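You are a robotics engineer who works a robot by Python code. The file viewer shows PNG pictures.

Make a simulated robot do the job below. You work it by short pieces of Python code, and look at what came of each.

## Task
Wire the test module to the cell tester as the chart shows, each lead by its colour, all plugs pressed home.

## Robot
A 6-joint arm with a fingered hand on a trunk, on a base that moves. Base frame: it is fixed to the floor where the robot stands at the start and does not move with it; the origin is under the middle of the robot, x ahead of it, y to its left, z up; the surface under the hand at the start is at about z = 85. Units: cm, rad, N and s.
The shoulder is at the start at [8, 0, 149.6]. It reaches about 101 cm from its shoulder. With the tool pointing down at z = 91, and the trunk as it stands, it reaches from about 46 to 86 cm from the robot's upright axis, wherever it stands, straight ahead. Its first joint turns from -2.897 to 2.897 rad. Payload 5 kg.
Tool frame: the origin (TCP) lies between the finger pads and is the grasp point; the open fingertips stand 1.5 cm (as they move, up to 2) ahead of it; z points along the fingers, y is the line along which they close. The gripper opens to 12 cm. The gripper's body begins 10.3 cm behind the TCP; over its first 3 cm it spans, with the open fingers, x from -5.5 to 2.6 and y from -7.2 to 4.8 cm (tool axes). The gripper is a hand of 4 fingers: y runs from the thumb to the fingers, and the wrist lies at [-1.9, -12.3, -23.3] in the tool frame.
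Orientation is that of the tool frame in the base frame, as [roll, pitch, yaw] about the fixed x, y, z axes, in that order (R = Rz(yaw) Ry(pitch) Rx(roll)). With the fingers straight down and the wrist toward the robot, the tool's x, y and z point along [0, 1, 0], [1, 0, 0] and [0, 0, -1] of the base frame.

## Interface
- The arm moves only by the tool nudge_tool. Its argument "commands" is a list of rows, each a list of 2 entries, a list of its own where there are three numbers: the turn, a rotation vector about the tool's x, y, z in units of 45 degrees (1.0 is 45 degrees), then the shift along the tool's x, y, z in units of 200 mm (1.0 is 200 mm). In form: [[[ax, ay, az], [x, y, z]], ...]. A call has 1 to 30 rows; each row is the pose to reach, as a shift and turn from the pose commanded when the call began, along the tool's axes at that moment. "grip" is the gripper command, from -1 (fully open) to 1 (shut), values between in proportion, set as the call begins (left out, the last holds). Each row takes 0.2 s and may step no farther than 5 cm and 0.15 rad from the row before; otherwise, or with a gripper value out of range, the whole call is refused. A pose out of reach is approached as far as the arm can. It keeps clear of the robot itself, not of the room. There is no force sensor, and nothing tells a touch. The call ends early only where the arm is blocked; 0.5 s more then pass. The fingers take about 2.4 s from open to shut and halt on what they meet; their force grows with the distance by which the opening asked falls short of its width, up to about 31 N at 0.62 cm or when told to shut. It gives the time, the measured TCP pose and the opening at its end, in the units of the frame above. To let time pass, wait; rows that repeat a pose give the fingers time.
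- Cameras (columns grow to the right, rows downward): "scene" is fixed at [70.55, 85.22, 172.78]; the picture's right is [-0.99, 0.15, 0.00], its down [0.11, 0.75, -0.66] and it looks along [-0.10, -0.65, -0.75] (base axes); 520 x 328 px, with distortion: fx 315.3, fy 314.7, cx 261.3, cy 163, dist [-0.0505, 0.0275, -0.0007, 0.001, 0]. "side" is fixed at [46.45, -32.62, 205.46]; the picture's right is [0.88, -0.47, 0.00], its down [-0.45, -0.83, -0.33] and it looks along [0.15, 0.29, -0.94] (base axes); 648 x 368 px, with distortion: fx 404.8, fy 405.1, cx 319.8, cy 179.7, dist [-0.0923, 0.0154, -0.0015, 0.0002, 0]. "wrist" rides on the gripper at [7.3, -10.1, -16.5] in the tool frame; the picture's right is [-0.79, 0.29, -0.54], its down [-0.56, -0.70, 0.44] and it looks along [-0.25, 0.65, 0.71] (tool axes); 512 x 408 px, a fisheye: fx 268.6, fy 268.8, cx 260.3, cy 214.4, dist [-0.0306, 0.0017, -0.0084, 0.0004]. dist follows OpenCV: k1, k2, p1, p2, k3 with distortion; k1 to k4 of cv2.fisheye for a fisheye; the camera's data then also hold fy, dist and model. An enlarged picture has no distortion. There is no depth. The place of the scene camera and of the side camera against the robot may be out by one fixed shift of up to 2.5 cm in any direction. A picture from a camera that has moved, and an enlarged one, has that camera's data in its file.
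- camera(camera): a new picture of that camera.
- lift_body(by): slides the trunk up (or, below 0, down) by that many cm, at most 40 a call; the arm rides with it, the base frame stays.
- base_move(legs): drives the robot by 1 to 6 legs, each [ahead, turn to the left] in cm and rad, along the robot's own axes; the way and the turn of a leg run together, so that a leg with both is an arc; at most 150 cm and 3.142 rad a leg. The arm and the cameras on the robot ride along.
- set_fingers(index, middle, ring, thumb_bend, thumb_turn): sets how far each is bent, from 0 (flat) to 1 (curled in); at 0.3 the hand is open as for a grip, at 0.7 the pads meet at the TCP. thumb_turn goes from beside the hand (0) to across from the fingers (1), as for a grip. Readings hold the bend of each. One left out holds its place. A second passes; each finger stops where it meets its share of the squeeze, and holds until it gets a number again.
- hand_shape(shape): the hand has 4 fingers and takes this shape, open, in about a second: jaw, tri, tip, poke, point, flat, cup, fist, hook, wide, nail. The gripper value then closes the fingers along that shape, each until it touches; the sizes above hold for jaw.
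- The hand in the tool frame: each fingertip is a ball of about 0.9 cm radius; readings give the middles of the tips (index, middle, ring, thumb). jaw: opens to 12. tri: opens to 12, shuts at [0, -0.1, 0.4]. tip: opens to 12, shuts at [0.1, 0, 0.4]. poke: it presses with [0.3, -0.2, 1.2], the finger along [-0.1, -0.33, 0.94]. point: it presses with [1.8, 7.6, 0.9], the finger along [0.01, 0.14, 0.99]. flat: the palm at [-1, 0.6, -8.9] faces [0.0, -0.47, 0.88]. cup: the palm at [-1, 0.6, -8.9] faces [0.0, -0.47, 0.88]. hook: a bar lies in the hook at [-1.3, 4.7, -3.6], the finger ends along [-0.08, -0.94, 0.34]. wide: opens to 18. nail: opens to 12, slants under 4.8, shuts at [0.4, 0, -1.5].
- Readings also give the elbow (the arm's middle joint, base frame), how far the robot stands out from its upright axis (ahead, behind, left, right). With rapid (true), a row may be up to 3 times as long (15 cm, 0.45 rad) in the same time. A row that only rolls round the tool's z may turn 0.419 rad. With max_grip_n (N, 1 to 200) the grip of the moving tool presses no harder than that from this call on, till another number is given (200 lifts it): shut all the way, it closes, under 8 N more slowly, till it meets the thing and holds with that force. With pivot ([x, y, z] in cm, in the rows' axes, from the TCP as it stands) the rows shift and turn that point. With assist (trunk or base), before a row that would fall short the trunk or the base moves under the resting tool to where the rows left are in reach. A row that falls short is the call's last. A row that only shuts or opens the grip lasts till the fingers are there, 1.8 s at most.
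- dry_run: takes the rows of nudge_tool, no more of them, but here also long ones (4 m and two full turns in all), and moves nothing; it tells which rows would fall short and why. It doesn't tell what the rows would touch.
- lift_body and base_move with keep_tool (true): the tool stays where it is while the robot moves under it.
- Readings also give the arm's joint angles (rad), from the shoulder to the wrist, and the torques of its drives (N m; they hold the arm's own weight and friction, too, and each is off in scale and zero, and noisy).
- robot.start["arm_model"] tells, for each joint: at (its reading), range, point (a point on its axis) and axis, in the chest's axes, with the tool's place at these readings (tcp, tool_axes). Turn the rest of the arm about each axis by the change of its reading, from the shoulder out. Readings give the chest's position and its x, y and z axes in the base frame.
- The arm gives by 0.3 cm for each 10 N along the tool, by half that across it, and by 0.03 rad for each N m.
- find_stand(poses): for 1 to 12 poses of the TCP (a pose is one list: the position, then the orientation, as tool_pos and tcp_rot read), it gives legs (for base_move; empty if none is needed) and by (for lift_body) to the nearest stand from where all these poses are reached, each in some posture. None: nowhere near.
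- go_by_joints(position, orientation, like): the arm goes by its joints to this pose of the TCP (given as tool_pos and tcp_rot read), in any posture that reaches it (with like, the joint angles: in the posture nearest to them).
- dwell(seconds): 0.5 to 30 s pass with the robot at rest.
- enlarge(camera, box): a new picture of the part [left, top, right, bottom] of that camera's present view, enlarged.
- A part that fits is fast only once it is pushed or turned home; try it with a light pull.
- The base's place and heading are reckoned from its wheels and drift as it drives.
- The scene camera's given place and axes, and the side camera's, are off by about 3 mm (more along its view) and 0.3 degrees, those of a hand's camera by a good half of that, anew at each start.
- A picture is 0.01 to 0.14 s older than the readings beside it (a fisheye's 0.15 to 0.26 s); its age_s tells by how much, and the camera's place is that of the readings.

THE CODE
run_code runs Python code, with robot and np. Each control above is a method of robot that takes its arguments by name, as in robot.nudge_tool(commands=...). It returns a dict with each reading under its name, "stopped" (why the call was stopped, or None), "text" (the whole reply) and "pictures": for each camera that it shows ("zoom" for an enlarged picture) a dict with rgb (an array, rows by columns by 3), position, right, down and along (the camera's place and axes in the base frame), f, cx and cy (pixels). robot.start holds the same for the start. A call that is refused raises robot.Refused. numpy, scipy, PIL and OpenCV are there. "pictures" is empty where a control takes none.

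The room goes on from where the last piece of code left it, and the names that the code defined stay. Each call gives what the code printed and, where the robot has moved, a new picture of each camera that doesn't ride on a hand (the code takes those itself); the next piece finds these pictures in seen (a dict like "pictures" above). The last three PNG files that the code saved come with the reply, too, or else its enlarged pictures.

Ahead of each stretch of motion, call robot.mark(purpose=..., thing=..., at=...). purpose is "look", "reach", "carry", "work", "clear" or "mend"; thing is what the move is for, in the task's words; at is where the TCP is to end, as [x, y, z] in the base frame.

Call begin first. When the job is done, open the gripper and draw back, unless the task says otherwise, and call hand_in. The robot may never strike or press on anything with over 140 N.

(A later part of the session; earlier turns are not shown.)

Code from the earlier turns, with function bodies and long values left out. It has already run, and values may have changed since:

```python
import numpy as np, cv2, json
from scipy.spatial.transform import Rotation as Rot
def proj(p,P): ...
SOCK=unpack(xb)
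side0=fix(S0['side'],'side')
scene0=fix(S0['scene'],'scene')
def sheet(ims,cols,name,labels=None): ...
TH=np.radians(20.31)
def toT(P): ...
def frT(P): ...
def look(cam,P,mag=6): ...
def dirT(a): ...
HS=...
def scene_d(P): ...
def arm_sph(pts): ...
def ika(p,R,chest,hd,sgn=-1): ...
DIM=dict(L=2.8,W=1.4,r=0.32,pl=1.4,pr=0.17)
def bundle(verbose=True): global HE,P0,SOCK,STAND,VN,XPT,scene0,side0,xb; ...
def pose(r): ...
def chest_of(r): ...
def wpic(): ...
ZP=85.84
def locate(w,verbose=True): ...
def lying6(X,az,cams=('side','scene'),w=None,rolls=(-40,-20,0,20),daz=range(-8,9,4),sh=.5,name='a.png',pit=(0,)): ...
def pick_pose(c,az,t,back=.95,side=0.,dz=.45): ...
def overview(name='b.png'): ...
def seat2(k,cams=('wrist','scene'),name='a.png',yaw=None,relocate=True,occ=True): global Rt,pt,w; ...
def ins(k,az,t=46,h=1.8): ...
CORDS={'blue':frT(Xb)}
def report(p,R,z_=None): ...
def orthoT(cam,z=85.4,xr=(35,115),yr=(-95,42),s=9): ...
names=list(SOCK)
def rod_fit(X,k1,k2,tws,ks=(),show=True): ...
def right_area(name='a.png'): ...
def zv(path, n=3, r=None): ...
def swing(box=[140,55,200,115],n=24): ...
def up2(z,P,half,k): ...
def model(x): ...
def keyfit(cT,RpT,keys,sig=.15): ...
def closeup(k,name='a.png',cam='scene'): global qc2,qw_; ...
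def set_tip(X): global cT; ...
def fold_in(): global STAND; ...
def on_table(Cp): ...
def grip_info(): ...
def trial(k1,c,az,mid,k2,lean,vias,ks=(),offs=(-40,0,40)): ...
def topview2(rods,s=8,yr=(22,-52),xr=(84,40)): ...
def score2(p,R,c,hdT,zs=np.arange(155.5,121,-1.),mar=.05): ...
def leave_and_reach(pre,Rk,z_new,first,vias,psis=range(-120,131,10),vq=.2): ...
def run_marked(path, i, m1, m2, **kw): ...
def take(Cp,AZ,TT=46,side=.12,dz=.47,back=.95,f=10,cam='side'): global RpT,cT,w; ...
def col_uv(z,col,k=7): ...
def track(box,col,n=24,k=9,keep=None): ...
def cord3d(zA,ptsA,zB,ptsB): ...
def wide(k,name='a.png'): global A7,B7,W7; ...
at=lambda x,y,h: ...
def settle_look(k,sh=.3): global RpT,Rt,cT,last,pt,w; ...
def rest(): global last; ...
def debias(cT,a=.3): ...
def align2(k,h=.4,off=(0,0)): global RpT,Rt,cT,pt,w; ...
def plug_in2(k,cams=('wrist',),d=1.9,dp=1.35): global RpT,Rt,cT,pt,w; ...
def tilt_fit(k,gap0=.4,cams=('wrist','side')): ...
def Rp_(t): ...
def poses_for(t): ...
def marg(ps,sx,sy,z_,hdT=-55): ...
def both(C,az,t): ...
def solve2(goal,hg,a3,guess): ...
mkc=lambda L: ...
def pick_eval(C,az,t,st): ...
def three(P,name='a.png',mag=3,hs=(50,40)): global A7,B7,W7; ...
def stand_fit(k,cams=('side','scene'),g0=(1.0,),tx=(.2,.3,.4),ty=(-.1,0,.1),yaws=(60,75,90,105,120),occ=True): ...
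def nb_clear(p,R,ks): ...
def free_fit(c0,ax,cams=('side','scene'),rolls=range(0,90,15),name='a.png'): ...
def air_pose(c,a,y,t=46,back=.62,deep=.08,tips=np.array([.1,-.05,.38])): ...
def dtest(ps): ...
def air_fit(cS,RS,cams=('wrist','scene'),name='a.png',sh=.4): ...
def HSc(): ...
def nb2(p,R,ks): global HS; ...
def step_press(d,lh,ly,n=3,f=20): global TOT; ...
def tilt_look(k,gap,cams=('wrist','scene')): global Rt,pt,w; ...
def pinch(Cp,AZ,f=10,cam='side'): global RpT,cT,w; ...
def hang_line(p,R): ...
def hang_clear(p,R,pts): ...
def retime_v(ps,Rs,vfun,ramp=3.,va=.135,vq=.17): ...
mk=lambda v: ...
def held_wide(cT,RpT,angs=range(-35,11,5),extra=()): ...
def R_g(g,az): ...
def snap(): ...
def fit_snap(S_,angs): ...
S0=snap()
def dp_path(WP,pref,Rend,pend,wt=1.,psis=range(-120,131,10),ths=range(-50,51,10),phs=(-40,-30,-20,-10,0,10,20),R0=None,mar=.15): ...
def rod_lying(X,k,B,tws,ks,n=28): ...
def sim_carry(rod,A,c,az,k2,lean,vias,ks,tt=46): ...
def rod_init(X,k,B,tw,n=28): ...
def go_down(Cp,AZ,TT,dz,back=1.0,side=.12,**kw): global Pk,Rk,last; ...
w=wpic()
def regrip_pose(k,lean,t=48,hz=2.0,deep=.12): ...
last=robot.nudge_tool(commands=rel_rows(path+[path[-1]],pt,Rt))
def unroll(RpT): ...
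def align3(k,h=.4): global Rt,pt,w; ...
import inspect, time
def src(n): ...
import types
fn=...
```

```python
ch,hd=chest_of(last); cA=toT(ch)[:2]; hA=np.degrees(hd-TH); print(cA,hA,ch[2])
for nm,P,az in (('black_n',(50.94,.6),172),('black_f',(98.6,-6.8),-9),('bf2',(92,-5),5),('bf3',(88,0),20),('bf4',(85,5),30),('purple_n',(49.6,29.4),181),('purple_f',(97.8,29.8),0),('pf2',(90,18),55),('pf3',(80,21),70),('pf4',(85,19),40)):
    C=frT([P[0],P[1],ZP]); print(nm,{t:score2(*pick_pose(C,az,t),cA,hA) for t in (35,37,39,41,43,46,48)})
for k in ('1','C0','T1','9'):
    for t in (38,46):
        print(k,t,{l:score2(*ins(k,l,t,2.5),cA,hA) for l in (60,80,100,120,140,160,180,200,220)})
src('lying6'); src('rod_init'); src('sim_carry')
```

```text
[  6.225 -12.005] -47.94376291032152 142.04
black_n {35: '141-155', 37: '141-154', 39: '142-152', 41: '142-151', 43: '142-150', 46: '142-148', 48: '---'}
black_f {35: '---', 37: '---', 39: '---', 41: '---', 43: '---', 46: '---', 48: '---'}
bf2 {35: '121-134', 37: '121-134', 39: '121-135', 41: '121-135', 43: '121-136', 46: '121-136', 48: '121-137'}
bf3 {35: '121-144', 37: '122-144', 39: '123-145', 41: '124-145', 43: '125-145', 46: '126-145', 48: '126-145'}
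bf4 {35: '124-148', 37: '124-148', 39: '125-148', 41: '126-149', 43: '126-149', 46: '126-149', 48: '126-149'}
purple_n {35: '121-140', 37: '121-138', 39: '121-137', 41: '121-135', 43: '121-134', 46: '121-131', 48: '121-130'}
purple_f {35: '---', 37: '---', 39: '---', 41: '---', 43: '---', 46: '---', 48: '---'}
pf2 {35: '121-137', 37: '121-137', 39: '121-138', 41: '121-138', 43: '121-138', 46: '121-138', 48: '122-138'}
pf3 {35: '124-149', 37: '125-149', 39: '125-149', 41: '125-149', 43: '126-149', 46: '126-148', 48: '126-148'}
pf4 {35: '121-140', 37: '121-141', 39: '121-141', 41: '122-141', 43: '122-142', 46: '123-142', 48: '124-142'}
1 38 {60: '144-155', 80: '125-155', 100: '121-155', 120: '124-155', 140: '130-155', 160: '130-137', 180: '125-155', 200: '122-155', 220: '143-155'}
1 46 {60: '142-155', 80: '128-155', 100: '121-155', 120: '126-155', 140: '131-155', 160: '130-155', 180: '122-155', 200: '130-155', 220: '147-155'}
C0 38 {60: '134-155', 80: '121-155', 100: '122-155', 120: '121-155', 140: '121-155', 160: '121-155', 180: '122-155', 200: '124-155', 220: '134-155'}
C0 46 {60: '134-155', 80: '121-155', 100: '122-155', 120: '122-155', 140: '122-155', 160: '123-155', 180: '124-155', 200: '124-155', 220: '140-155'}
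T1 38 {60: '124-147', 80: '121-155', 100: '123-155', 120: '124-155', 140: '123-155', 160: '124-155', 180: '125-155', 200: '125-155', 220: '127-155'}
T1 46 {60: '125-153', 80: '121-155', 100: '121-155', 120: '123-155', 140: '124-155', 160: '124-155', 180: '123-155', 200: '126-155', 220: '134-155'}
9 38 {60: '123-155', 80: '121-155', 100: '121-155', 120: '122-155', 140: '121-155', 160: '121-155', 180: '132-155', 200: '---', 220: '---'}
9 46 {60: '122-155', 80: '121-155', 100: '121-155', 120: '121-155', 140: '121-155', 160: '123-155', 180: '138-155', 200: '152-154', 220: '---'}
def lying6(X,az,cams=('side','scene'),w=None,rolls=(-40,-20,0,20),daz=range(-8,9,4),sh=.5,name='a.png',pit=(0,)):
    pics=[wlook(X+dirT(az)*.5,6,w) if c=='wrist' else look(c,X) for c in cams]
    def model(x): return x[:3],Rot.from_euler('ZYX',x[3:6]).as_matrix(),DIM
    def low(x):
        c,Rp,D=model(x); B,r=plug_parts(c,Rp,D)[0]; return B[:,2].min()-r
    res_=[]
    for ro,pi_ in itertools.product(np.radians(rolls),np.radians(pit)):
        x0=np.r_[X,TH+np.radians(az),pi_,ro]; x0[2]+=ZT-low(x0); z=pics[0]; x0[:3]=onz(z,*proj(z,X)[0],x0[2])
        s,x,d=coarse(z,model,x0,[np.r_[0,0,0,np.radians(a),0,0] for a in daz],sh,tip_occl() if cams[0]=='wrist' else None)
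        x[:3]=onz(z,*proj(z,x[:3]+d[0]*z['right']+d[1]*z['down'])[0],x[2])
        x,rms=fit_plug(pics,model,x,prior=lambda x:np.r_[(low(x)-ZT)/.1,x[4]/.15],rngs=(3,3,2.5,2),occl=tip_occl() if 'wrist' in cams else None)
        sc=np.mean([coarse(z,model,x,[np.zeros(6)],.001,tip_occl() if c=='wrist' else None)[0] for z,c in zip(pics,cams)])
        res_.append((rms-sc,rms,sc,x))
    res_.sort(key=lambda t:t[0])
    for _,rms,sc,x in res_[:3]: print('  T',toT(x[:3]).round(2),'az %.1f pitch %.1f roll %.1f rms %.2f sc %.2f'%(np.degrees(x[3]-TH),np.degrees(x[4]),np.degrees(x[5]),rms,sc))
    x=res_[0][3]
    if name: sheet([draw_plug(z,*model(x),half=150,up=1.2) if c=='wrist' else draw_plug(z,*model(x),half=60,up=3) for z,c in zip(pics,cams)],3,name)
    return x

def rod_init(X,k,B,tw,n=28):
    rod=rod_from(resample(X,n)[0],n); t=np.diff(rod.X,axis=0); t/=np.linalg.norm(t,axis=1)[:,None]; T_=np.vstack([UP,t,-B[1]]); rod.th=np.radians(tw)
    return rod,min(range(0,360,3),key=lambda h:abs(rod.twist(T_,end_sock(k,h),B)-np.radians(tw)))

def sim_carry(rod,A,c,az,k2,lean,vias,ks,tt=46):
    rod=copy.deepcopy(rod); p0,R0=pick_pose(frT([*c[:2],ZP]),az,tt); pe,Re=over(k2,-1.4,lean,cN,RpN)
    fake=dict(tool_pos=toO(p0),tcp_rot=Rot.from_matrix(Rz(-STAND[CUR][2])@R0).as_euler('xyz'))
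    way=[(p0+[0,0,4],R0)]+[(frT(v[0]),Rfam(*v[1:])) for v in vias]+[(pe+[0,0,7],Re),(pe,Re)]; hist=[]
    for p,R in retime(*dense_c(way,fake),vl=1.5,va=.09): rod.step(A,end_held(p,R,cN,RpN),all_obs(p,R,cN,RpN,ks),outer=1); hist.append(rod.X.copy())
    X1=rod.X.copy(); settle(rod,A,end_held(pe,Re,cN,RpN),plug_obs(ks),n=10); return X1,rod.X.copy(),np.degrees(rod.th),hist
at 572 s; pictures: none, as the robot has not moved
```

```python
xb=lying6(frT([50.94,.6,ZP]),172,name='a.png')
Cb=xb[:3].copy(); Cb[2]=ZP; azb=np.degrees(xb[3]-TH)%360
for t in (37,39,41,43,46):
    for z_ in (142.04,146):
        print(t,z_,report(*pick_pose(Cb,azb,t),z_))
cv2.imwrite('b.png',cv2.cvtColor(np.hstack([orthoT('side',xr=(35,115),yr=(-20,42)),orthoT('scene',xr=(35,115),yr=(-20,42))]),cv2.COLOR_RGB2BGR))
print(toT(CORDS['red']).round(0).tolist())
```

```text
T [50.95  0.59 85.88] az 171.7 pitch 0.6 roll -3.2 rms 0.57 sc 0.83
  T [50.95  0.59 85.88] az 171.7 pitch 0.7 roll -3.1 rms 0.57 sc 0.83
  T [50.93  0.57 85.86] az 174.0 pitch 3.4 roll -1.5 rms 0.71 sc 0.82
37 142.04 q [-0.91  0.42  0.    1.19  0.84 -1.94 -0.95] m 0.07 col 11.1 {'table': 0.8, 'mod': 0.6, 'tes': 4.8, 'chart': 17.3, 'arm': 4.6}{'blue': 12.1, 'white': 21.7, 'green': 16.4, 'orange': 10.1, 'brown': 14.3, 'red': 3.8, 'yellow': 9.9}
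37 146 q [-0.91  0.43  0.    1.05  0.8  -1.85 -1.05] m 0.15 col 11.2 {'table': 0.8, 'mod': 0.6, 'tes': 4.8, 'chart': 17.3, 'arm': 4.6}{'blue': 12.1, 'white': 21.7, 'green': 16.4, 'orange': 10.1, 'brown': 14.3, 'red': 3.8, 'yellow': 9.9}
39 142.04 q [-0.91  0.43  0.    1.14  0.84 -1.95 -0.95] m 0.06 col 11.2 {'table': 0.8, 'mod': 0.1, 'tes': 4.7, 'chart': 16.5, 'arm': 4.0}{'blue': 12.2, 'white': 21.4, 'green': 16.4, 'orange': 9.6, 'brown': 14.3, 'red': 3.4, 'yellow': 10.1}
39 146 q [-0.91  0.46  0.    0.99  0.81 -1.86 -1.05] m 0.15 col 11.4 {'table': 0.8, 'mod': 0.1, 'tes': 4.7, 'chart': 16.5, 'arm': 4.1}{'blue': 12.2, 'white': 21.4, 'green': 16.4, 'orange': 9.6, 'brown': 14.3, 'red': 3.4, 'yellow': 10.1}
41 142.04 q [-0.91  0.45  0.    1.1   0.85 -1.95 -0.94] m 0.06 col 11.4 {'table': 0.8, 'mod': -0.4, 'tes': 4.6, 'chart': 15.7, 'arm': 3.5}{'blue': 12.3, 'white': 21.1, 'green': 16.5, 'orange': 9.1, 'brown': 14.4, 'red': 3.0, 'yellow': 10.2}
41 146 q [-0.91  0.48  0.    0.93  0.82 -1.86 -1.05] m 0.15 col 11.6 {'table': 0.8, 'mod': -0.4, 'tes': 4.6, 'chart': 15.7, 'arm': 3.5}{'blue': 12.3, 'white': 21.1, 'green': 16.5, 'orange': 9.1, 'brown': 14.4, 'red': 3.0, 'yellow': 10.2}
43 142.04 q [-0.9   0.47  0.    1.05  0.86 -1.96 -0.94] m 0.05 col 11.5 {'table': 0.7, 'mod': -0.9, 'tes': 4.6, 'chart': 14.9, 'arm': 2.9}{'blue': 12.5, 'white': 20.8, 'green': 16.5, 'orange': 8.6, 'brown': 14.5, 'red': 2.6, 'yellow': 10.4}
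43 146 q [-0.9   0.51  0.    0.87  0.82 -1.86 -1.05] m 0.15 col 11.8 {'table': 0.7, 'mod': -0.9, 'tes': 4.6, 'chart': 14.9, 'arm': 2.9}{'blue': 12.5, 'white': 20.8, 'green': 16.5, 'orange': 8.6, 'brown': 14.5, 'red': 2.6, 'yellow': 10.4}
46 142.04 q [-0.9   0.51  0.    0.96  0.87 -1.96 -0.94] m 0.05 col 11.8 {'table': 0.7, 'mod': -1.5, 'tes': 4.6, 'chart': 13.8, 'arm': 2.0}{'blue': 12.7, 'white': 20.4, 'green': 16.1, 'orange': 7.9, 'brown': 14.7, 'red': 2.3, 'yellow': 10.3}
46 146 q [-0.9   0.55  0.    0.76  0.83 -1.86 -1.07] m 0.15 col 12.1 {'table': 0.7, 'mod': -1.5, 'tes': 4.6, 'chart': 13.8, 'arm': 2.0}{'blue': 12.7, 'white': 20.4, 'green': 16.1, 'orange': 7.9, 'brown': 14.7, 'red': 2.3, 'yellow': 10.3}
Traceback (most recent call last):
  File "code349", line 6, in <module>
    cv2.imwrite('b.png',cv2.cvtColor(np.hstack([orthoT('side',xr=(35,115),yr=(-20,42)),orthoT('scene',xr=(35,115),yr=(-20,42))]),cv2.COLOR_RGB2BGR))
                                                ~~~~~~^^^^^^^^^^^^^^^^^^^^^^^^^^^^^^^^
  File "code122", line 9, in orthoT
    q=fix(zoom(cam,[int(max(W*i/n-6,0)),int(max(H*j/n-4,0)),int(min(W*(i+1)/n+6,W)),int(min(H*(j+1)/n+4,H))]),cam)
  File "code6", line 34, in fix
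    dp,R=corr(cam,xb); q=dict(p)
         ~~~~^^^^^^^^
  File "code6", line 7, in corr
    if cam!='wrist': dp+=x[:3]
                     ^^^^^^^^^
ValueError: operands could not be broadcast together with shapes (0,) (3,) (0,)
at 572 s; pictures: a.png
```

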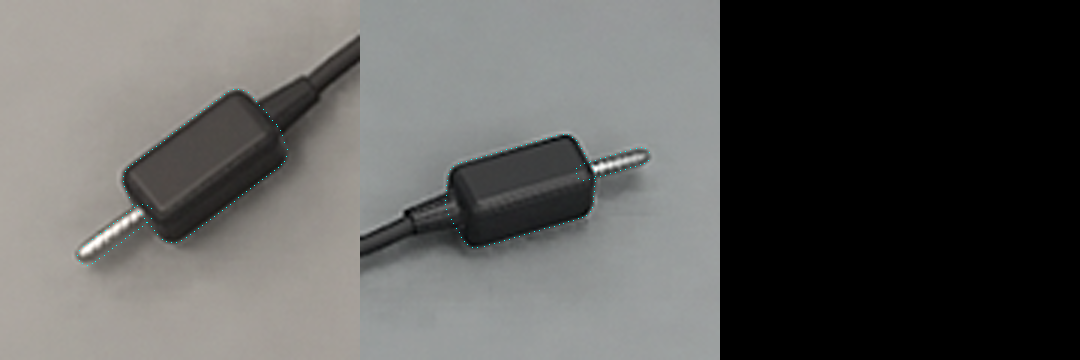

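```python
xblk=xb.copy()
import linecache
ks_=sorted([k for k in linecache.cache if k.startswith('code')],key=lambda s:int(s[4:]))
print(len(ks_),ks_[:5])
import re
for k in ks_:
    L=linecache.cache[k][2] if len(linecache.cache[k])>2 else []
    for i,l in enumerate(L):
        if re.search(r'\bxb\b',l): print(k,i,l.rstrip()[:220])
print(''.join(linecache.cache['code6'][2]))
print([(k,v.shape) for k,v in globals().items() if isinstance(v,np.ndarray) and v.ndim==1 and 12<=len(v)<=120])
```

```text
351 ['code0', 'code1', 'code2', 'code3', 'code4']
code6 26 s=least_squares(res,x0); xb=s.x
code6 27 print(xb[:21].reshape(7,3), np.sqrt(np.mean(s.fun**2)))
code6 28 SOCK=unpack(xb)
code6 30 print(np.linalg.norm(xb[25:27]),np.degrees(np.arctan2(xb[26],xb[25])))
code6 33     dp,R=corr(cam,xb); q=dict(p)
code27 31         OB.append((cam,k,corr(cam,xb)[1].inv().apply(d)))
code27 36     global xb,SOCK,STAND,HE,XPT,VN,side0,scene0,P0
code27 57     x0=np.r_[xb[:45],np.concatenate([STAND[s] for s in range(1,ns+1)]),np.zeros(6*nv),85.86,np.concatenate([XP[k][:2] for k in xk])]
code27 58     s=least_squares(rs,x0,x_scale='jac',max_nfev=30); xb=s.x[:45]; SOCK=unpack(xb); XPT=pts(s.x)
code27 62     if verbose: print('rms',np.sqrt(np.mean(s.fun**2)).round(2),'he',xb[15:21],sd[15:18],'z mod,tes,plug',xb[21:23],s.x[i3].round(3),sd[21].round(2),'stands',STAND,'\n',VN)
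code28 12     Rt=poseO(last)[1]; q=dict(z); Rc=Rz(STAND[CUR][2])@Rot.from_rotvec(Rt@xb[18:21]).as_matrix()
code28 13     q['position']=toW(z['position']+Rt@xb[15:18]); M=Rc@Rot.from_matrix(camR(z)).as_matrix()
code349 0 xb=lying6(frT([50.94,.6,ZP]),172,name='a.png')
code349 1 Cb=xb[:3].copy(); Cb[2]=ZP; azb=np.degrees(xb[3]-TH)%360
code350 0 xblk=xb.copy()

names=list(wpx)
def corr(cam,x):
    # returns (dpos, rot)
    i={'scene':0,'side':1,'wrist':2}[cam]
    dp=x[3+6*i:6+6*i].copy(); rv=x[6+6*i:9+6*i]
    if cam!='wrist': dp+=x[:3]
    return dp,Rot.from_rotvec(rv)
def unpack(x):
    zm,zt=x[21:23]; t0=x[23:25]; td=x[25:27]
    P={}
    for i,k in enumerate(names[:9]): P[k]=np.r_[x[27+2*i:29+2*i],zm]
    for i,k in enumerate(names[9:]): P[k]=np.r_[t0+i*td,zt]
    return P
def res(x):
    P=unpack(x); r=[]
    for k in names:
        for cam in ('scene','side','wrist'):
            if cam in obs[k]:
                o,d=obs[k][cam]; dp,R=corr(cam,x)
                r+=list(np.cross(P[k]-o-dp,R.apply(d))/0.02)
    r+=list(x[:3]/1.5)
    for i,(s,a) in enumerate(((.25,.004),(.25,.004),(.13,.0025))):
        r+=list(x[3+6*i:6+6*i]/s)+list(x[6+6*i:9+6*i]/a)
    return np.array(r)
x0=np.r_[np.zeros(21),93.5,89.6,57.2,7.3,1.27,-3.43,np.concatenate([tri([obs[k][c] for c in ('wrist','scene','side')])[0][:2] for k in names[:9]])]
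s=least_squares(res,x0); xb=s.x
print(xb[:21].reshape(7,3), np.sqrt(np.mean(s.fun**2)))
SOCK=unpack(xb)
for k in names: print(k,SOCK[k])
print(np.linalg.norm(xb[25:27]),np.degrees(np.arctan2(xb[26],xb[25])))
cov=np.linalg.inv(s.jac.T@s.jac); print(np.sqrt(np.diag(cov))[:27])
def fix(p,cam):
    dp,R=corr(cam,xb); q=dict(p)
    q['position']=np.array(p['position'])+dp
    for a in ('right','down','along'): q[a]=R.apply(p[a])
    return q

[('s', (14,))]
at 572 s; pictures: none, as the robot has not moved
```

```python
import copy
keep={k:copy.deepcopy(globals()[k]) for k in ('SOCK','STAND','XPT','VN','side0','scene0','P0')}
xb=np.r_[np.zeros(21),SOCK['C1'][2],SOCK['1'][2],SOCK['1'][:2],(SOCK['9']-SOCK['1'])[:2]/8,np.concatenate([SOCK[k][:2] for k in names[:9]])]
try:
    bundle(False); bundle()
    print('cam diff',side0['position']-keep['side0']['position'],scene0['position']-keep['scene0']['position'],side0['along']-keep['side0']['along'],scene0['along']-keep['scene0']['along'])
    print('sock diff',max(np.abs(SOCK[k]-keep['SOCK'][k]).max() for k in names),np.abs(VN-keep['VN']).max())
finally:
    for k in keep: globals()[k]=keep[k]
XB_SAVE=xb.copy(); print(repr(xb[:21].round(5).tolist()))
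print('wrist pos check',wpic()['position']-w['position'])
print(seat2('C1',('wrist','scene')))
```

```text
Traceback (most recent call last):
  File "code352", line 5, in <module>
    bundle(False); bundle()
    ~~~~~~^^^^^^^
  File "code27", line 59, in bundle
    s=least_squares(rs,x0,x_scale='jac',max_nfev=30); xb=s.x[:45]; SOCK=unpack(xb); XPT=pts(s.x)
  File "code27", line 48, in rs
    dp,R=corr(cam,x); C[cam]=(S0[cam]['position']+dp,R.as_matrix())
                              ~~^^^^^
TypeError: tuple indices must be integers or slices, not str
at 572 s; pictures: none, as the robot has not moved
```

```python
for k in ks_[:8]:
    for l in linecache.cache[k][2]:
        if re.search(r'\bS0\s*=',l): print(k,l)
S0_keep=S0; S0=robot.start['pictures']
try:
    bundle(False); bundle()
    print('cam diff',side0['position']-keep['side0']['position'],scene0['position']-keep['scene0']['position'],side0['along']-keep['side0']['along'],scene0['along']-keep['scene0']['along'])
    print('sock diff',max(np.abs(SOCK[k]-keep['SOCK'][k]).max() for k in names),np.abs(VN-keep['VN']).max())
finally:
    for k in keep: globals()[k]=keep[k]
XB_SAVE=xb.copy(); print(repr(xb[:21].round(5).tolist()))
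print(seat2('C1',('wrist','scene')))
w_=wpic(); _=locate(w_)
```

```text
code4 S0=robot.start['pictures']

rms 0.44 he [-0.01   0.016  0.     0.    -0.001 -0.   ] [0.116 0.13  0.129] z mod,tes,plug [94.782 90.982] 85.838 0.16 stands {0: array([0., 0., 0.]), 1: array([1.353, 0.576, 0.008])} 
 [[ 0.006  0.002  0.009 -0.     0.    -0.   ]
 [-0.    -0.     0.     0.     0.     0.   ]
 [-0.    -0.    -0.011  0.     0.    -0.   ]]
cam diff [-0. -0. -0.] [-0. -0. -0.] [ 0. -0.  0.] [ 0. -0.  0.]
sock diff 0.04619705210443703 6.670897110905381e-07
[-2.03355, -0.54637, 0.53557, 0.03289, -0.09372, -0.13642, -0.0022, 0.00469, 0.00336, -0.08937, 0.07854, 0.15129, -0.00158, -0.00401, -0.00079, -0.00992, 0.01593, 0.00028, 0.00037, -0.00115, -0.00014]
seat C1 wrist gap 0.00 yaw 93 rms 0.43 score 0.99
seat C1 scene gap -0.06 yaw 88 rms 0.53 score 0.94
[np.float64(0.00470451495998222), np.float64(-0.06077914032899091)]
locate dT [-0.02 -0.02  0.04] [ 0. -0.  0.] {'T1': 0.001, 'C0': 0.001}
at 572 s; pictures: a.png
```

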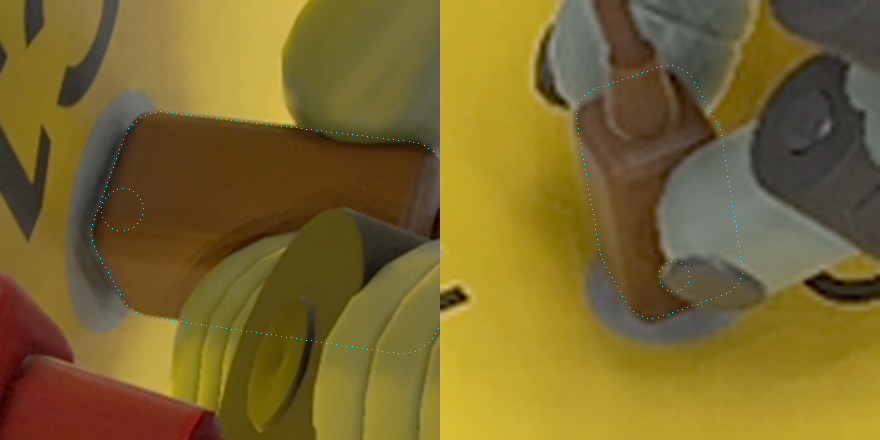

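```python
Cbk=xblk[:3].copy(); Cbk[2]=ZP; azk=171.7
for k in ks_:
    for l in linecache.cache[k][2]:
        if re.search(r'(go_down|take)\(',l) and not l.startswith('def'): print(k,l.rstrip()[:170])
print(HS.round(1).tolist())
for t in (40,43,46):
    for da in (0,4,8,12):
        p_,R_=pick_pose(Cbk,azk+da,t); P=HS[:,:3]@R_.T+p_; d=scene_d(P)['mod']-HS[:,3]; i=d.argmin()
        print(t,da,'mod %.1f'%d[i],HS[i].round(1),toT(P[i]).round(1),score2(p_,R_,cA,hA))
cv2.imwrite('b.png',cv2.cvtColor(np.hstack([orthoT('side',xr=(35,115),yr=(-20,42)),orthoT('scene',xr=(35,115),yr=(-20,42))]),cv2.COLOR_RGB2BGR))
```

```text
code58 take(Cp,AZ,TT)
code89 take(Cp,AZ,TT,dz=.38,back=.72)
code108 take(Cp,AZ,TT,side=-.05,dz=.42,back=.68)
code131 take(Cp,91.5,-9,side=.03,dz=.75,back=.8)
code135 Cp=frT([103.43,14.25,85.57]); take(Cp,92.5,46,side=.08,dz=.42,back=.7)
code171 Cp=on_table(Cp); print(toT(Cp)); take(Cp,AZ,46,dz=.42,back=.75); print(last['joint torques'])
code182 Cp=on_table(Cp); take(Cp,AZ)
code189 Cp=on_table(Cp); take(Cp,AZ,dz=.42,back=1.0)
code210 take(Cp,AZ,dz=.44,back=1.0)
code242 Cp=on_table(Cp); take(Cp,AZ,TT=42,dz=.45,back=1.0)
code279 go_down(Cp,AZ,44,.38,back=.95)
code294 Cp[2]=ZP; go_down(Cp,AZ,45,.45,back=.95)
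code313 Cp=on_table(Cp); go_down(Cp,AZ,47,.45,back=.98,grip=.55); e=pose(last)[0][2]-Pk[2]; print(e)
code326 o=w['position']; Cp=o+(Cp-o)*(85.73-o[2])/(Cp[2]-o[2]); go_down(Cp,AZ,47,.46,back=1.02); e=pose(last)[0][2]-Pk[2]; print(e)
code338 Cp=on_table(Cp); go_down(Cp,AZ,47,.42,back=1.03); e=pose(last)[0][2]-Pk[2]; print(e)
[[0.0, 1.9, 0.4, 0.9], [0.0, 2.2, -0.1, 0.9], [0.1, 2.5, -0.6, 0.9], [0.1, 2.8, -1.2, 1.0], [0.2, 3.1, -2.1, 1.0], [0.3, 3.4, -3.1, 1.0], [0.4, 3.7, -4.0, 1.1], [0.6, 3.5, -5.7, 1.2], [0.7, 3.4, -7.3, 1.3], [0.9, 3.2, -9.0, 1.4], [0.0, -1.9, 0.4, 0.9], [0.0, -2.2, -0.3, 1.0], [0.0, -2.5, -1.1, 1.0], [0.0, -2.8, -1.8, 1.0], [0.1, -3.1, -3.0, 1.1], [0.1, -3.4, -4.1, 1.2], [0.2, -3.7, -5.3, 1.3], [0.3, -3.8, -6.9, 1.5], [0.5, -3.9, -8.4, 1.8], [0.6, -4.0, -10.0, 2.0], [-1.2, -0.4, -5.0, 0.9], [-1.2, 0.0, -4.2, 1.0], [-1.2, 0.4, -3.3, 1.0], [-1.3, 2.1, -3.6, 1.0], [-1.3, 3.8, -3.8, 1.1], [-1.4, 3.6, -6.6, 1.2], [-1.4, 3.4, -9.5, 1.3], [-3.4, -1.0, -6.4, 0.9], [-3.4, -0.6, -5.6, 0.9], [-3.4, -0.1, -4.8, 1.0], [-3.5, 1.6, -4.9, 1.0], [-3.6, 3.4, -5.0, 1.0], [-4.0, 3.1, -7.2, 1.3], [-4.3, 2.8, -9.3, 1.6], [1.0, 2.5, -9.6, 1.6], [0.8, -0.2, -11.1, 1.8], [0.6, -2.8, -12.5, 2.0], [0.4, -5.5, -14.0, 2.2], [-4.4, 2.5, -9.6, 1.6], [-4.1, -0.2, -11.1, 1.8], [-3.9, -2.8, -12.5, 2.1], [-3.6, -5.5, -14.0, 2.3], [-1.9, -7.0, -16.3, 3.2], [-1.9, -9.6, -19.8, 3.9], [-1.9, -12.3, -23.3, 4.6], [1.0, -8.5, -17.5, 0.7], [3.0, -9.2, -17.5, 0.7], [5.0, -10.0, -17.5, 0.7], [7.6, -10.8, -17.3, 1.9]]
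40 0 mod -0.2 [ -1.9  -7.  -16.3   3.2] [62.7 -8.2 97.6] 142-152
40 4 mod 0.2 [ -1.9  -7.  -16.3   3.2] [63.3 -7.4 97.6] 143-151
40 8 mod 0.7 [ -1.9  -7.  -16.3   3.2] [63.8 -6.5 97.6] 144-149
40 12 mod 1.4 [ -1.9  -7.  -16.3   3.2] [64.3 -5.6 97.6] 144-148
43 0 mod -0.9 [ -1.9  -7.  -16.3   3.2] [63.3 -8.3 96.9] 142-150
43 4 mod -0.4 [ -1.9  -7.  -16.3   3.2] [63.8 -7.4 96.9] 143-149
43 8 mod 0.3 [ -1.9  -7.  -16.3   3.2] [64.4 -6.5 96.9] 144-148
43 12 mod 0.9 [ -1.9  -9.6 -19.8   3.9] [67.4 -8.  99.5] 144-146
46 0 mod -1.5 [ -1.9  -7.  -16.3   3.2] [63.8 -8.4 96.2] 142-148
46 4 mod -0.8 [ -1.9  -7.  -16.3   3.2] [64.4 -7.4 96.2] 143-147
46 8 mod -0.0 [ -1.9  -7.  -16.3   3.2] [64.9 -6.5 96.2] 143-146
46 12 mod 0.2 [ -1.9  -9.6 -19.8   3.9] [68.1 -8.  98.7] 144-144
at 572 s; pictures: b.png
```

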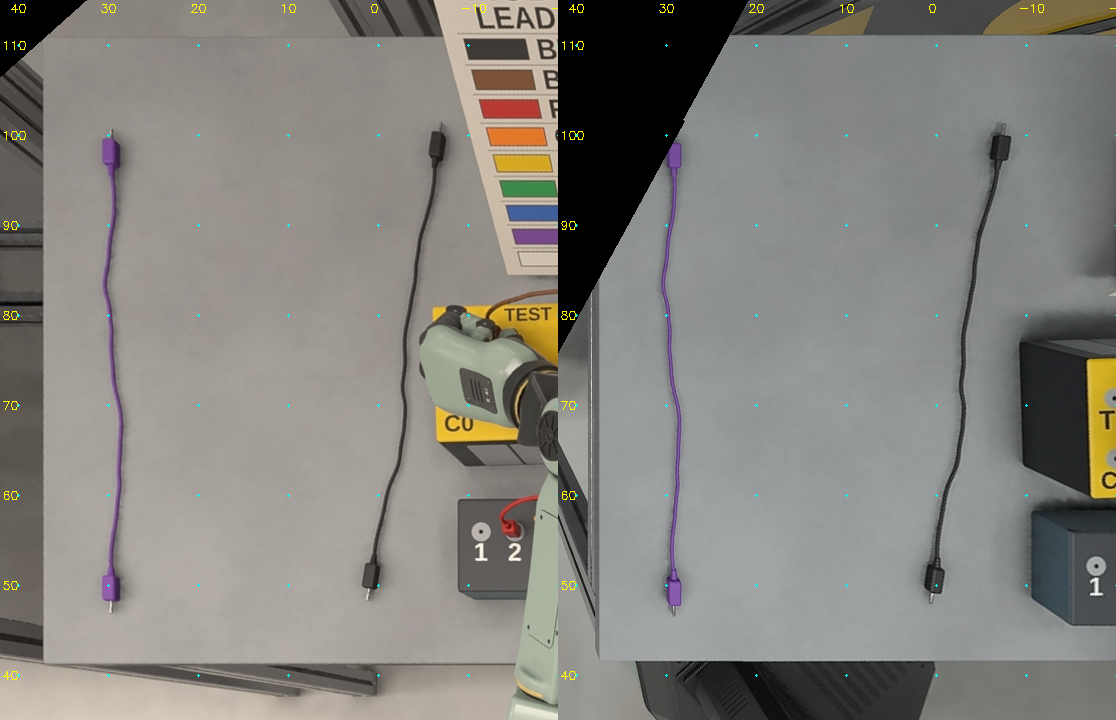

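```python
p_,R_=pose(last); ims=[]
for cam in ('scene','side'):
    Pc=p_+R_@np.array([-1.9,-7,-15.]); z=look(cam,Pc,4 if cam=='scene' else 4); im=(255*(z['rgb']/255.)**.7).astype(np.uint8).copy()
    for s_ in HS[34:]:
        C=p_+R_@s_[:3]; uv=proj(z,C)[0]; r_=z['f']*s_[3]/((C-z['position'])@z['along']); cv2.circle(im,(int(uv[0]),int(uv[1])),int(r_),(255,0,255),1,cv2.LINE_AA)
    ims.append(im); print(im.shape)
sheet(ims,2,'a.png')
```

```text
(327, 520, 3)
(372, 648, 3)
Traceback (most recent call last):
  File "code355", line 7, in <module>
    sheet(ims,2,'a.png')
    ~~~~~^^^^^^^^^^^^^^^
  File "code7", line 21, in sheet
    S[i//cols*h:i//cols*h+m.shape[0],i%cols*w:i%cols*w+m.shape[1]]=m
    ~^^^^^^^^^^^^^^^^^^^^^^^^^^^^^^^^^^^^^^^^^^^^^^^^^^^^^^^^^^^^^
ValueError: could not broadcast input array from shape (372,648,3) into shape (327,520,3)
at 572 s; pictures: 2624_zoom.png, 2625_zoom.png
```

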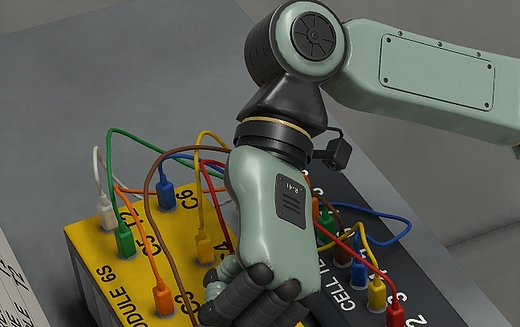

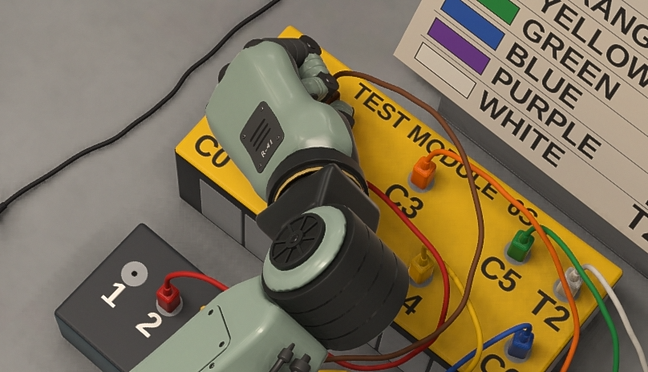

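```python
ims=[]; ch,hd=chest_of(last); pts_=ika(p_,R_,ch,hd)[2]; AS=arm_sph(pts_)
for cam in ('scene','side'):
    Pc=p_+R_@np.array([-1.9,-7,-15.]); z=look(cam,Pc,3.6); im=cv2.resize((255*(z['rgb']/255.)**.7).astype(np.uint8),None,fx=1.5,fy=1.5)
    for C,r0,col in [(p_+R_@s_[:3],s_[3],(255,0,255)) for s_ in HS[34:]]+[(a[:3],a[3],(0,255,255)) for a in AS]:
        uv=proj(z,C)[0]*1.5; r_=1.5*z['f']*r0/((C-z['position'])@z['along']); cv2.circle(im,(int(uv[0]),int(uv[1])),int(r_),col,1,cv2.LINE_AA)
    ims.append(im[:490,:780])
sheet(ims,2,'a.png')
```

```text
at 572 s; pictures: a.png
```

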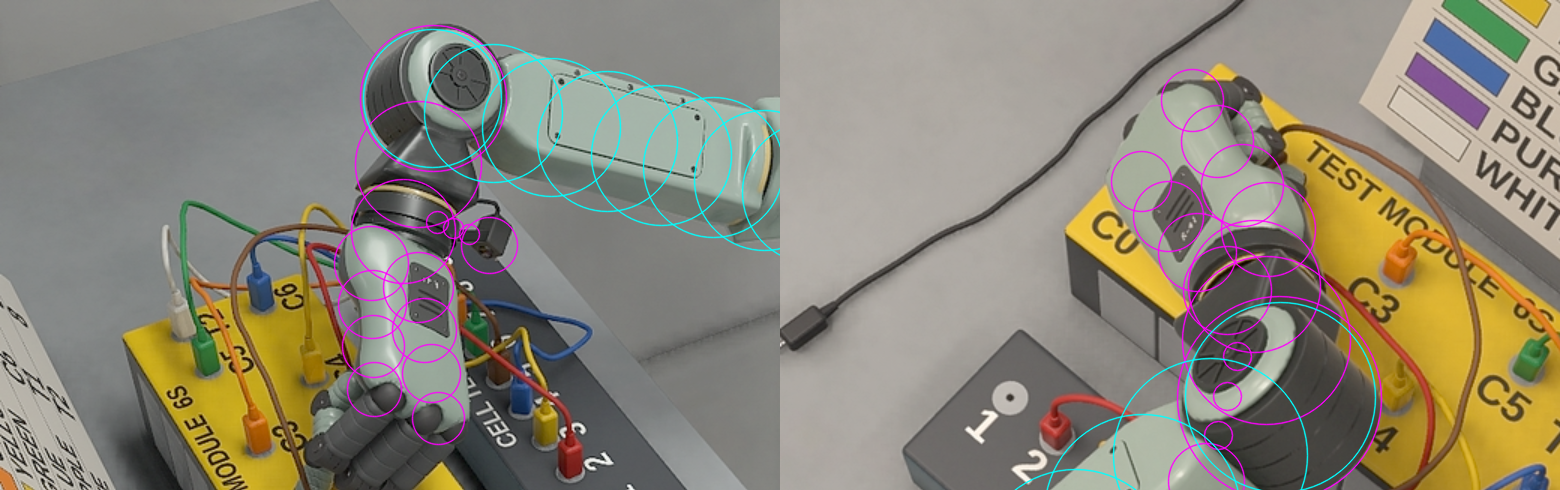

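```python
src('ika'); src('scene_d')
def wrist_pts(p,R,z_):
    ch,hd=chest_of(last); q,m,pts=ika(p,R,np.r_[ch[:2],z_],hd); Wc=np.array([-1.9,-12.3,-23.3]); a=np.array([0,.6,.8]); e1=np.array([1.,0,0]); e2=np.cross(a,e1); o=[]
    ang=np.linspace(0,2*np.pi,36,endpoint=False); ring=np.cos(ang)[:,None]*e1+np.sin(ang)[:,None]*e2
    for s_,r_ in ((9.3,3.3),(8.3,3.5),(7,3.5),(6.2,4.3),(5,3.9),(4,3.3)): o.append((Wc+a*s_+ring*r_)@R.T+p)
    Ww=p+R@Wc; aw=R@a; el=[P for P in pts if np.linalg.norm(P-Ww)>10][-1]; ax=np.cross(aw,Ww-el); ax/=np.linalg.norm(ax); b=np.cross(ax,aw)
    for s_ in (-4.7,-2,0,2,4.7): o.append(Ww+ax*s_+4.2*(np.cos(ang)[:,None]*aw+np.sin(ang)[:,None]*b))
    return np.vstack(o),m
def wclear(p,R,z_,ks=('C1','C2')):
    P,m=wrist_pts(p,R,z_); A=HS[34:42]; d=dict(m=m,mod=scene_d(P)['mod'].min(),palm=(scene_d(A[:,:3]@R.T+p)['mod']-A[:,3]).min())
    for k in ks: d[k]=min(np.linalg.norm(P-(SOCK[k]+[0,0,h]),axis=1).min()-r_ for h,r_ in ((1,.9),(2.2,.9),(3.7,.35),(5,.2),(6.5,.2)))
    return {k:round(float(v),2) for k,v in d.items()}
for t in (36,38,40,42,44):
    for da in (0,5,10):
        print(t,da,wclear(*pick_pose(Cbk,azk+da,t,back=1.),146))
```

```text
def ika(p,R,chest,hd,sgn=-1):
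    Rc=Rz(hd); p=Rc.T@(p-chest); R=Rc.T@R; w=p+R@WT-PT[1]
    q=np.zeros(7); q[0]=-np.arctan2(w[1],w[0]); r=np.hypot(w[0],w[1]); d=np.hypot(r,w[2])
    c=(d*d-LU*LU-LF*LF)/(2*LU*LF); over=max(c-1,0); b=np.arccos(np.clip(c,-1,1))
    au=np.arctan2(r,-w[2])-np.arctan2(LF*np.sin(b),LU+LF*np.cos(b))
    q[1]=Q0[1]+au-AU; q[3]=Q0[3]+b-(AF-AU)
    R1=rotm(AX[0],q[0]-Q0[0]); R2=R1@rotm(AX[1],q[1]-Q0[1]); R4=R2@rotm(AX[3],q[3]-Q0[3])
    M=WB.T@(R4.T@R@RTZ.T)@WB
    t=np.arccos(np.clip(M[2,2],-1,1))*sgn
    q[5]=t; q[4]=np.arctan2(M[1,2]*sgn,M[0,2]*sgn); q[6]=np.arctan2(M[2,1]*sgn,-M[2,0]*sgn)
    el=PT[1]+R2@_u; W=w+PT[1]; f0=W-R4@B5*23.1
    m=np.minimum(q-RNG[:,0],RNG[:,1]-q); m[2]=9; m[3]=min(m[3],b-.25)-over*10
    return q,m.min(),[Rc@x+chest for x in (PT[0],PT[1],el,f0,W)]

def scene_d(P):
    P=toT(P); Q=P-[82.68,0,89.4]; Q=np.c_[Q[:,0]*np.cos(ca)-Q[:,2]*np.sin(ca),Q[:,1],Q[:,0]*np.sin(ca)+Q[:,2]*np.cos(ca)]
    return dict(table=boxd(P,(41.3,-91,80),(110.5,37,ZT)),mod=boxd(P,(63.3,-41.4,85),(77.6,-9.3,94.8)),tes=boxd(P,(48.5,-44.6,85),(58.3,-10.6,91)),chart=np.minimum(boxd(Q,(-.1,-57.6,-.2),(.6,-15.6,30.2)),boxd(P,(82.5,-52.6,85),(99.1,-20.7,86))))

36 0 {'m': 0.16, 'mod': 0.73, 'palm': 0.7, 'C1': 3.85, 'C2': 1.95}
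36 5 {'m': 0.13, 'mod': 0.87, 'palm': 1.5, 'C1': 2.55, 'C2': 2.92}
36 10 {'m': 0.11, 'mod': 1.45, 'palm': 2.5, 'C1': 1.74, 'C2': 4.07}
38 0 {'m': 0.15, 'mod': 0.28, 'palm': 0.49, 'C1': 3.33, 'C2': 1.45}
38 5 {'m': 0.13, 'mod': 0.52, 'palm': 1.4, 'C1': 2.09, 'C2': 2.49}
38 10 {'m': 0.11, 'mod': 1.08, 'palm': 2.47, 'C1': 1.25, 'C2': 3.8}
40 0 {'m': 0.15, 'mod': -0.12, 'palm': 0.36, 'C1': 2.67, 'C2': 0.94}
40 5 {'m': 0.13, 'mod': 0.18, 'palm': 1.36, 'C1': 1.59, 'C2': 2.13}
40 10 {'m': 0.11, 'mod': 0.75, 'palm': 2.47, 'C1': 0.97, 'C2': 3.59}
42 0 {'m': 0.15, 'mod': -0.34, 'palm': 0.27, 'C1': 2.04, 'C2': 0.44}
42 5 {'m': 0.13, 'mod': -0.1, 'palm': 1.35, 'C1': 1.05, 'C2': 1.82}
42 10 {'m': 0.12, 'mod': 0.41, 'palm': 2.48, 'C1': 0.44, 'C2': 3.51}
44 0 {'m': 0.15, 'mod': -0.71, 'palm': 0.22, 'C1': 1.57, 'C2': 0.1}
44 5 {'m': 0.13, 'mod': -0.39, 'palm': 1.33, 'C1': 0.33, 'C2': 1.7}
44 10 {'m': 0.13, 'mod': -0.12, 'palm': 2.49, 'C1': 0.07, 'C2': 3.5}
at 572 s; pictures: none, as the robot has not moved
```

```python
def pick_roll(c,az,t,ro,back=1.,side=.12,dz=.45):
    p,R=pick_pose(c,az,t,back,side,dz); Q=Rot.from_rotvec(dirT(az)*np.radians(-ro)).as_matrix(); return p,Q@R
for t in (38,40,42,44):
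    for da in (3,7):
        for ro in (2,4):
            v=pick_roll(Cbk,azk+da,t,ro); print(t,da,ro,wclear(*v,146),score2(*v,cA,hA))
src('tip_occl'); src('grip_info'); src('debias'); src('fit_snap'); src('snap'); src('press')
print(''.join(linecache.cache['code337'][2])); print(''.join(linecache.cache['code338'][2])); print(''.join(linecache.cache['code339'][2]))
```

```text
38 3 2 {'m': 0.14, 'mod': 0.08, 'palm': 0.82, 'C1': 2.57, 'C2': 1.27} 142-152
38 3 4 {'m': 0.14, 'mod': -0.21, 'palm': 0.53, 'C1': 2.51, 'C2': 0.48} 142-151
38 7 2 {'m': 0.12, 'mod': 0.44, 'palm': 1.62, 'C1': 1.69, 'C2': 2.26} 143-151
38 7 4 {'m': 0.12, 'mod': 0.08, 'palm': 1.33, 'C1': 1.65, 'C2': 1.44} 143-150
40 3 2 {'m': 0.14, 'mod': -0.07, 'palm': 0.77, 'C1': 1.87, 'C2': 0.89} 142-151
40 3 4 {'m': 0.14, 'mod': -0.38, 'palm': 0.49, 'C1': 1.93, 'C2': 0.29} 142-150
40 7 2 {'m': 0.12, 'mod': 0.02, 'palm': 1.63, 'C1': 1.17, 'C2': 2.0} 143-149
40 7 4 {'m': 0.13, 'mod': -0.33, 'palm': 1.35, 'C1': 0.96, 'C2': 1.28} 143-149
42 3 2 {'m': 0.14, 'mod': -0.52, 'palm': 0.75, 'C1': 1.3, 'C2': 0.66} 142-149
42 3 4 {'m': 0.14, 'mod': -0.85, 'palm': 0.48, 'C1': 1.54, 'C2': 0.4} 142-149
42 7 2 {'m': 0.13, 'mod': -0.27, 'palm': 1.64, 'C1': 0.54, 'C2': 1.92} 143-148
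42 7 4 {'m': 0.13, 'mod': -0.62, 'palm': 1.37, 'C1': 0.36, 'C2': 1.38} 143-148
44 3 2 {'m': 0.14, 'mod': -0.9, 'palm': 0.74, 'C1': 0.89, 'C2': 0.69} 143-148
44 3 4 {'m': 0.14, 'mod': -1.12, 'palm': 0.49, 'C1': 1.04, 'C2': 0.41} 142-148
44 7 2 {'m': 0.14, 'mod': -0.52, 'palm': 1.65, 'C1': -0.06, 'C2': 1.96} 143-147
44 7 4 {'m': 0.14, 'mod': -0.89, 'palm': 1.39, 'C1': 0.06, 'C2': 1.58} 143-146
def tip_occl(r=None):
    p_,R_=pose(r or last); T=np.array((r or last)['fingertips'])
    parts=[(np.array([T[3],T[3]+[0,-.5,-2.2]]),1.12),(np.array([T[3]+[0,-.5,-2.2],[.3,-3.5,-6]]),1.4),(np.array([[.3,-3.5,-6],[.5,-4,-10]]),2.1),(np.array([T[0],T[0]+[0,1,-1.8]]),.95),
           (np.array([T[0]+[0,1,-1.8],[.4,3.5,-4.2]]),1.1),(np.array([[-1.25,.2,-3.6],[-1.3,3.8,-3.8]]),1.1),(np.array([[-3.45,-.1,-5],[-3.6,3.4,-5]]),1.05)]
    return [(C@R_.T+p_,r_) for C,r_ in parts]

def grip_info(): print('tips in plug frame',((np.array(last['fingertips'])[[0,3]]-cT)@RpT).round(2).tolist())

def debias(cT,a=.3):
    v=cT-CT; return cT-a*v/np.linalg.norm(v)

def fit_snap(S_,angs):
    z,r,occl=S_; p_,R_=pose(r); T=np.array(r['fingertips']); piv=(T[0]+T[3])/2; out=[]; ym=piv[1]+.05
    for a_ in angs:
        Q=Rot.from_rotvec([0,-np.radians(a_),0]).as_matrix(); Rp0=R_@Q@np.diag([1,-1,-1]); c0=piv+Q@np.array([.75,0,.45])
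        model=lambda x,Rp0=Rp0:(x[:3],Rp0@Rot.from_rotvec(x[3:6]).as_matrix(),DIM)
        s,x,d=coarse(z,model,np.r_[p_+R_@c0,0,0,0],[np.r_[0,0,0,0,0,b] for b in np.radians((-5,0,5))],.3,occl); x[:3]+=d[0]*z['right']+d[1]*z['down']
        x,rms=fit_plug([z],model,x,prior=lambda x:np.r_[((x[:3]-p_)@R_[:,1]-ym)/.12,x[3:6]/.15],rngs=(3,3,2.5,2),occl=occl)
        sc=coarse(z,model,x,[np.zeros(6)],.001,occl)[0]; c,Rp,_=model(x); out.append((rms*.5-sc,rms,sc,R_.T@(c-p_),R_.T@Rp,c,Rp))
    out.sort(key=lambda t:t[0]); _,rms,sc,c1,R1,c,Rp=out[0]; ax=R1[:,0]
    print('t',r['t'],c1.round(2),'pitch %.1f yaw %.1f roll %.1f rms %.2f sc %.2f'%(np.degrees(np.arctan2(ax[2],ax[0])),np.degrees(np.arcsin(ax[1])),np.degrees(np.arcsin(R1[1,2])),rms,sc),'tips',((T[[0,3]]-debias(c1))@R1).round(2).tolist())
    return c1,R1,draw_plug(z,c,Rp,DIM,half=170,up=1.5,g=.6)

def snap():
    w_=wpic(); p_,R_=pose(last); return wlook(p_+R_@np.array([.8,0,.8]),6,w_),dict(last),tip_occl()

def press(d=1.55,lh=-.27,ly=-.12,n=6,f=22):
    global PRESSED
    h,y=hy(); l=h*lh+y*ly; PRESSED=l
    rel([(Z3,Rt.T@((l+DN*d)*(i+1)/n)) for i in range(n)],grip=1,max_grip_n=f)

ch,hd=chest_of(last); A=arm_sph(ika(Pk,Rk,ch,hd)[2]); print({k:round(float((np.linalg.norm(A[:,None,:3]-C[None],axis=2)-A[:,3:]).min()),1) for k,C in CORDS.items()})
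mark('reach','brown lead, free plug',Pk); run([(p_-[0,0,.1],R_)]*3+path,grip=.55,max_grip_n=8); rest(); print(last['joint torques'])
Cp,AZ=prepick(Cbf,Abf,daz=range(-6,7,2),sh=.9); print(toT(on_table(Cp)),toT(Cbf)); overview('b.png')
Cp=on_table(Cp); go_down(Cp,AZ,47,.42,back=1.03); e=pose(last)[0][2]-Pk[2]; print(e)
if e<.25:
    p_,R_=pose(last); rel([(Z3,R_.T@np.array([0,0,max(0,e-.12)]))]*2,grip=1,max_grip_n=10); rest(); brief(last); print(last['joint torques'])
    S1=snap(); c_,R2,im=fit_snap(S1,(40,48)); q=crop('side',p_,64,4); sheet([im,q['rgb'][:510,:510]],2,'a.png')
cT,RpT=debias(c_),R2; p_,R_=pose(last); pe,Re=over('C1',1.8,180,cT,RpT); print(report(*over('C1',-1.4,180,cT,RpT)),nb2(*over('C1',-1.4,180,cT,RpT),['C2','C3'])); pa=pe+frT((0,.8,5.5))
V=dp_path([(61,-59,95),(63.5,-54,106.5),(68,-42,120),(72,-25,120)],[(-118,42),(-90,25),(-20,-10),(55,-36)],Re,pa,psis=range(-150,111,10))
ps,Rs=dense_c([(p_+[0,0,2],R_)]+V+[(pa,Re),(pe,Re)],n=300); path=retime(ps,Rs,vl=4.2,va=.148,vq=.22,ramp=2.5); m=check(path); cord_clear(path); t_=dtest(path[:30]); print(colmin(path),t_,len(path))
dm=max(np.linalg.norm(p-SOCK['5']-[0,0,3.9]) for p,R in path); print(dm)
at 572 s; pictures: none, as the robot has not moved
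```

```python
for t in (38,40,42,44):
    for da in (5,8):
        for ro in (-2,-4):
            v=pick_roll(Cbk,azk+da,t,ro); print(t,da,ro,wclear(*v,146),score2(*v,cA,hA))
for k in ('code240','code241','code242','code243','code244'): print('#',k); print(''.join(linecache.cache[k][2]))
```

```text
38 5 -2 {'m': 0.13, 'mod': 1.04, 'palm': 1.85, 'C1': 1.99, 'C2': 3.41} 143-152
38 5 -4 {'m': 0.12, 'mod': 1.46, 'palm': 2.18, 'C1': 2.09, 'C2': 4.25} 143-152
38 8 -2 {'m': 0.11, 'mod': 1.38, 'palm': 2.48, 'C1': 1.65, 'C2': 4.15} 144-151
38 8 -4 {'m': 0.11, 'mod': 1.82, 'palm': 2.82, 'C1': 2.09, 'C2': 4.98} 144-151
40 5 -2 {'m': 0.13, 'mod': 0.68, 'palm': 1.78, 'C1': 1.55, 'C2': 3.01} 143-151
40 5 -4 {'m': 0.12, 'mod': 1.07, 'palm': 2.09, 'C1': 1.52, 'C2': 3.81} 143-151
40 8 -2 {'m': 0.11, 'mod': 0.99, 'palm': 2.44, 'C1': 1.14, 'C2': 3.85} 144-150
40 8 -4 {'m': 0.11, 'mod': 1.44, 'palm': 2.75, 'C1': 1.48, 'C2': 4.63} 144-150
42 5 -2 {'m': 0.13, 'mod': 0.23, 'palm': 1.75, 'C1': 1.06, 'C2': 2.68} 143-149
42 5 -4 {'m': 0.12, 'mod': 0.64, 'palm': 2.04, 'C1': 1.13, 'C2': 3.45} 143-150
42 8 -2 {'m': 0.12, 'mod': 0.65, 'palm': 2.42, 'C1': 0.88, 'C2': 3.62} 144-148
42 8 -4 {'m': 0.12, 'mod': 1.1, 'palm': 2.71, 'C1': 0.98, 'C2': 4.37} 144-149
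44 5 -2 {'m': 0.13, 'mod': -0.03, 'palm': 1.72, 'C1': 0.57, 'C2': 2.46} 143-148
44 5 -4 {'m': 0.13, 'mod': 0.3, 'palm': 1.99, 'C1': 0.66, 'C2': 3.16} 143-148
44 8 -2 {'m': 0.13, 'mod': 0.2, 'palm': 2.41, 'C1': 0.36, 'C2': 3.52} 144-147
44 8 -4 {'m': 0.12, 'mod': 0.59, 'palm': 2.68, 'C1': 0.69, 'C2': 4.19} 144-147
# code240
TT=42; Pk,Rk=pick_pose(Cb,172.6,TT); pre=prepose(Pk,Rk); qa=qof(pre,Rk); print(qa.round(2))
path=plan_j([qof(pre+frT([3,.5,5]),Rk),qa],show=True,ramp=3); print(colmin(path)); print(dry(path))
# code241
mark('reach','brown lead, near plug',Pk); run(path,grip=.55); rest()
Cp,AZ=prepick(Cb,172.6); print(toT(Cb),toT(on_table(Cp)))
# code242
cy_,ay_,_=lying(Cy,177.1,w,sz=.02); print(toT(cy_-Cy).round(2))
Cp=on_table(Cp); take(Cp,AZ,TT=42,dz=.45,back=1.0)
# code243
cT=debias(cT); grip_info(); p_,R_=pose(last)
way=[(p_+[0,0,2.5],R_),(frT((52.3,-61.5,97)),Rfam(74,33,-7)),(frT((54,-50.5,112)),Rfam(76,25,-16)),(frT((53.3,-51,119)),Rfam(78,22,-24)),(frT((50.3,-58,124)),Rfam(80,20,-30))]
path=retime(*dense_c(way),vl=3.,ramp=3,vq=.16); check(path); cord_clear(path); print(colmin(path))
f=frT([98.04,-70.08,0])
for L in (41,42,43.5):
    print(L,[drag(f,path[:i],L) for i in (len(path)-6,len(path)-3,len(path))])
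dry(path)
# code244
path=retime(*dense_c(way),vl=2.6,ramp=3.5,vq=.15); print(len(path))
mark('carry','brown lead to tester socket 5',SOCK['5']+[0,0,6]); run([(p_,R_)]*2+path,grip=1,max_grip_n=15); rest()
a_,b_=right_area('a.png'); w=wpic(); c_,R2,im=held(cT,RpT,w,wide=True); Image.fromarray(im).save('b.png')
at 572 s; pictures: none, as the robot has not moved
```

```python
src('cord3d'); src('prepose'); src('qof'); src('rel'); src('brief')
p_,R_=pose(last); Pc=p_+R_@np.array([-1.9,-7,-15.]); zS=look('side',Pc,4); zC=look('scene',Pc,4)
try:
    X=cord3d(zS,[(335,75),(365,72),(400,88),(440,112),(468,150),(480,200),(478,250),(465,300),(440,330),(410,350),(365,360),(330,357)],zC,[(197,322),(180,285),(160,240),(148,200),(150,170),(172,153),(205,148),(228,150)])
    print(np.round(toT(X),1) if X is not None else None)
except Exception as e: print('err',e)
```

```text
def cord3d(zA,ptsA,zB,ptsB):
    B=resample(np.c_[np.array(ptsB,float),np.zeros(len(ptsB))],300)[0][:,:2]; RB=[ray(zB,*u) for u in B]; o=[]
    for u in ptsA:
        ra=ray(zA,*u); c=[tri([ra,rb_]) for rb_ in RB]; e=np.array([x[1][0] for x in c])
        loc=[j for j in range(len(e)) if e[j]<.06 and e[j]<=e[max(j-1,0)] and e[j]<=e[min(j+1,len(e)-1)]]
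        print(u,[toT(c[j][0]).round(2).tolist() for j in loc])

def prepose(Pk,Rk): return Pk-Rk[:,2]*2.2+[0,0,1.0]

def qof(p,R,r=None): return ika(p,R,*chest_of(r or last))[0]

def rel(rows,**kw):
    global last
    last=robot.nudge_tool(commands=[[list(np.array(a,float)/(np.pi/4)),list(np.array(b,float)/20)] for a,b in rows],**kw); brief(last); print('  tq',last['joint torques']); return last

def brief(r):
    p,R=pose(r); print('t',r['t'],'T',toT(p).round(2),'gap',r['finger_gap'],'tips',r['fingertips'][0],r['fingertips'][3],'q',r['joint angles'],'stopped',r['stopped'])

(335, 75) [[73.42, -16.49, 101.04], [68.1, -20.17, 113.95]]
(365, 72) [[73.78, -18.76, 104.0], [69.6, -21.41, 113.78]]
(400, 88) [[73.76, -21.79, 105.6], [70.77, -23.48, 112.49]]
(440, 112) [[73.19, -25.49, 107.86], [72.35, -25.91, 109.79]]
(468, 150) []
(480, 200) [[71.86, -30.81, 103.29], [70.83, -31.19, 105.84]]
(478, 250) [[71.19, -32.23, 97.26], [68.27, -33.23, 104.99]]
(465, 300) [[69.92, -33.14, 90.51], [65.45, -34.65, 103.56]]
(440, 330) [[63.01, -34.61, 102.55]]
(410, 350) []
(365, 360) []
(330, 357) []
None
at 572 s; pictures: 2628_zoom.png, 2629_zoom.png
```

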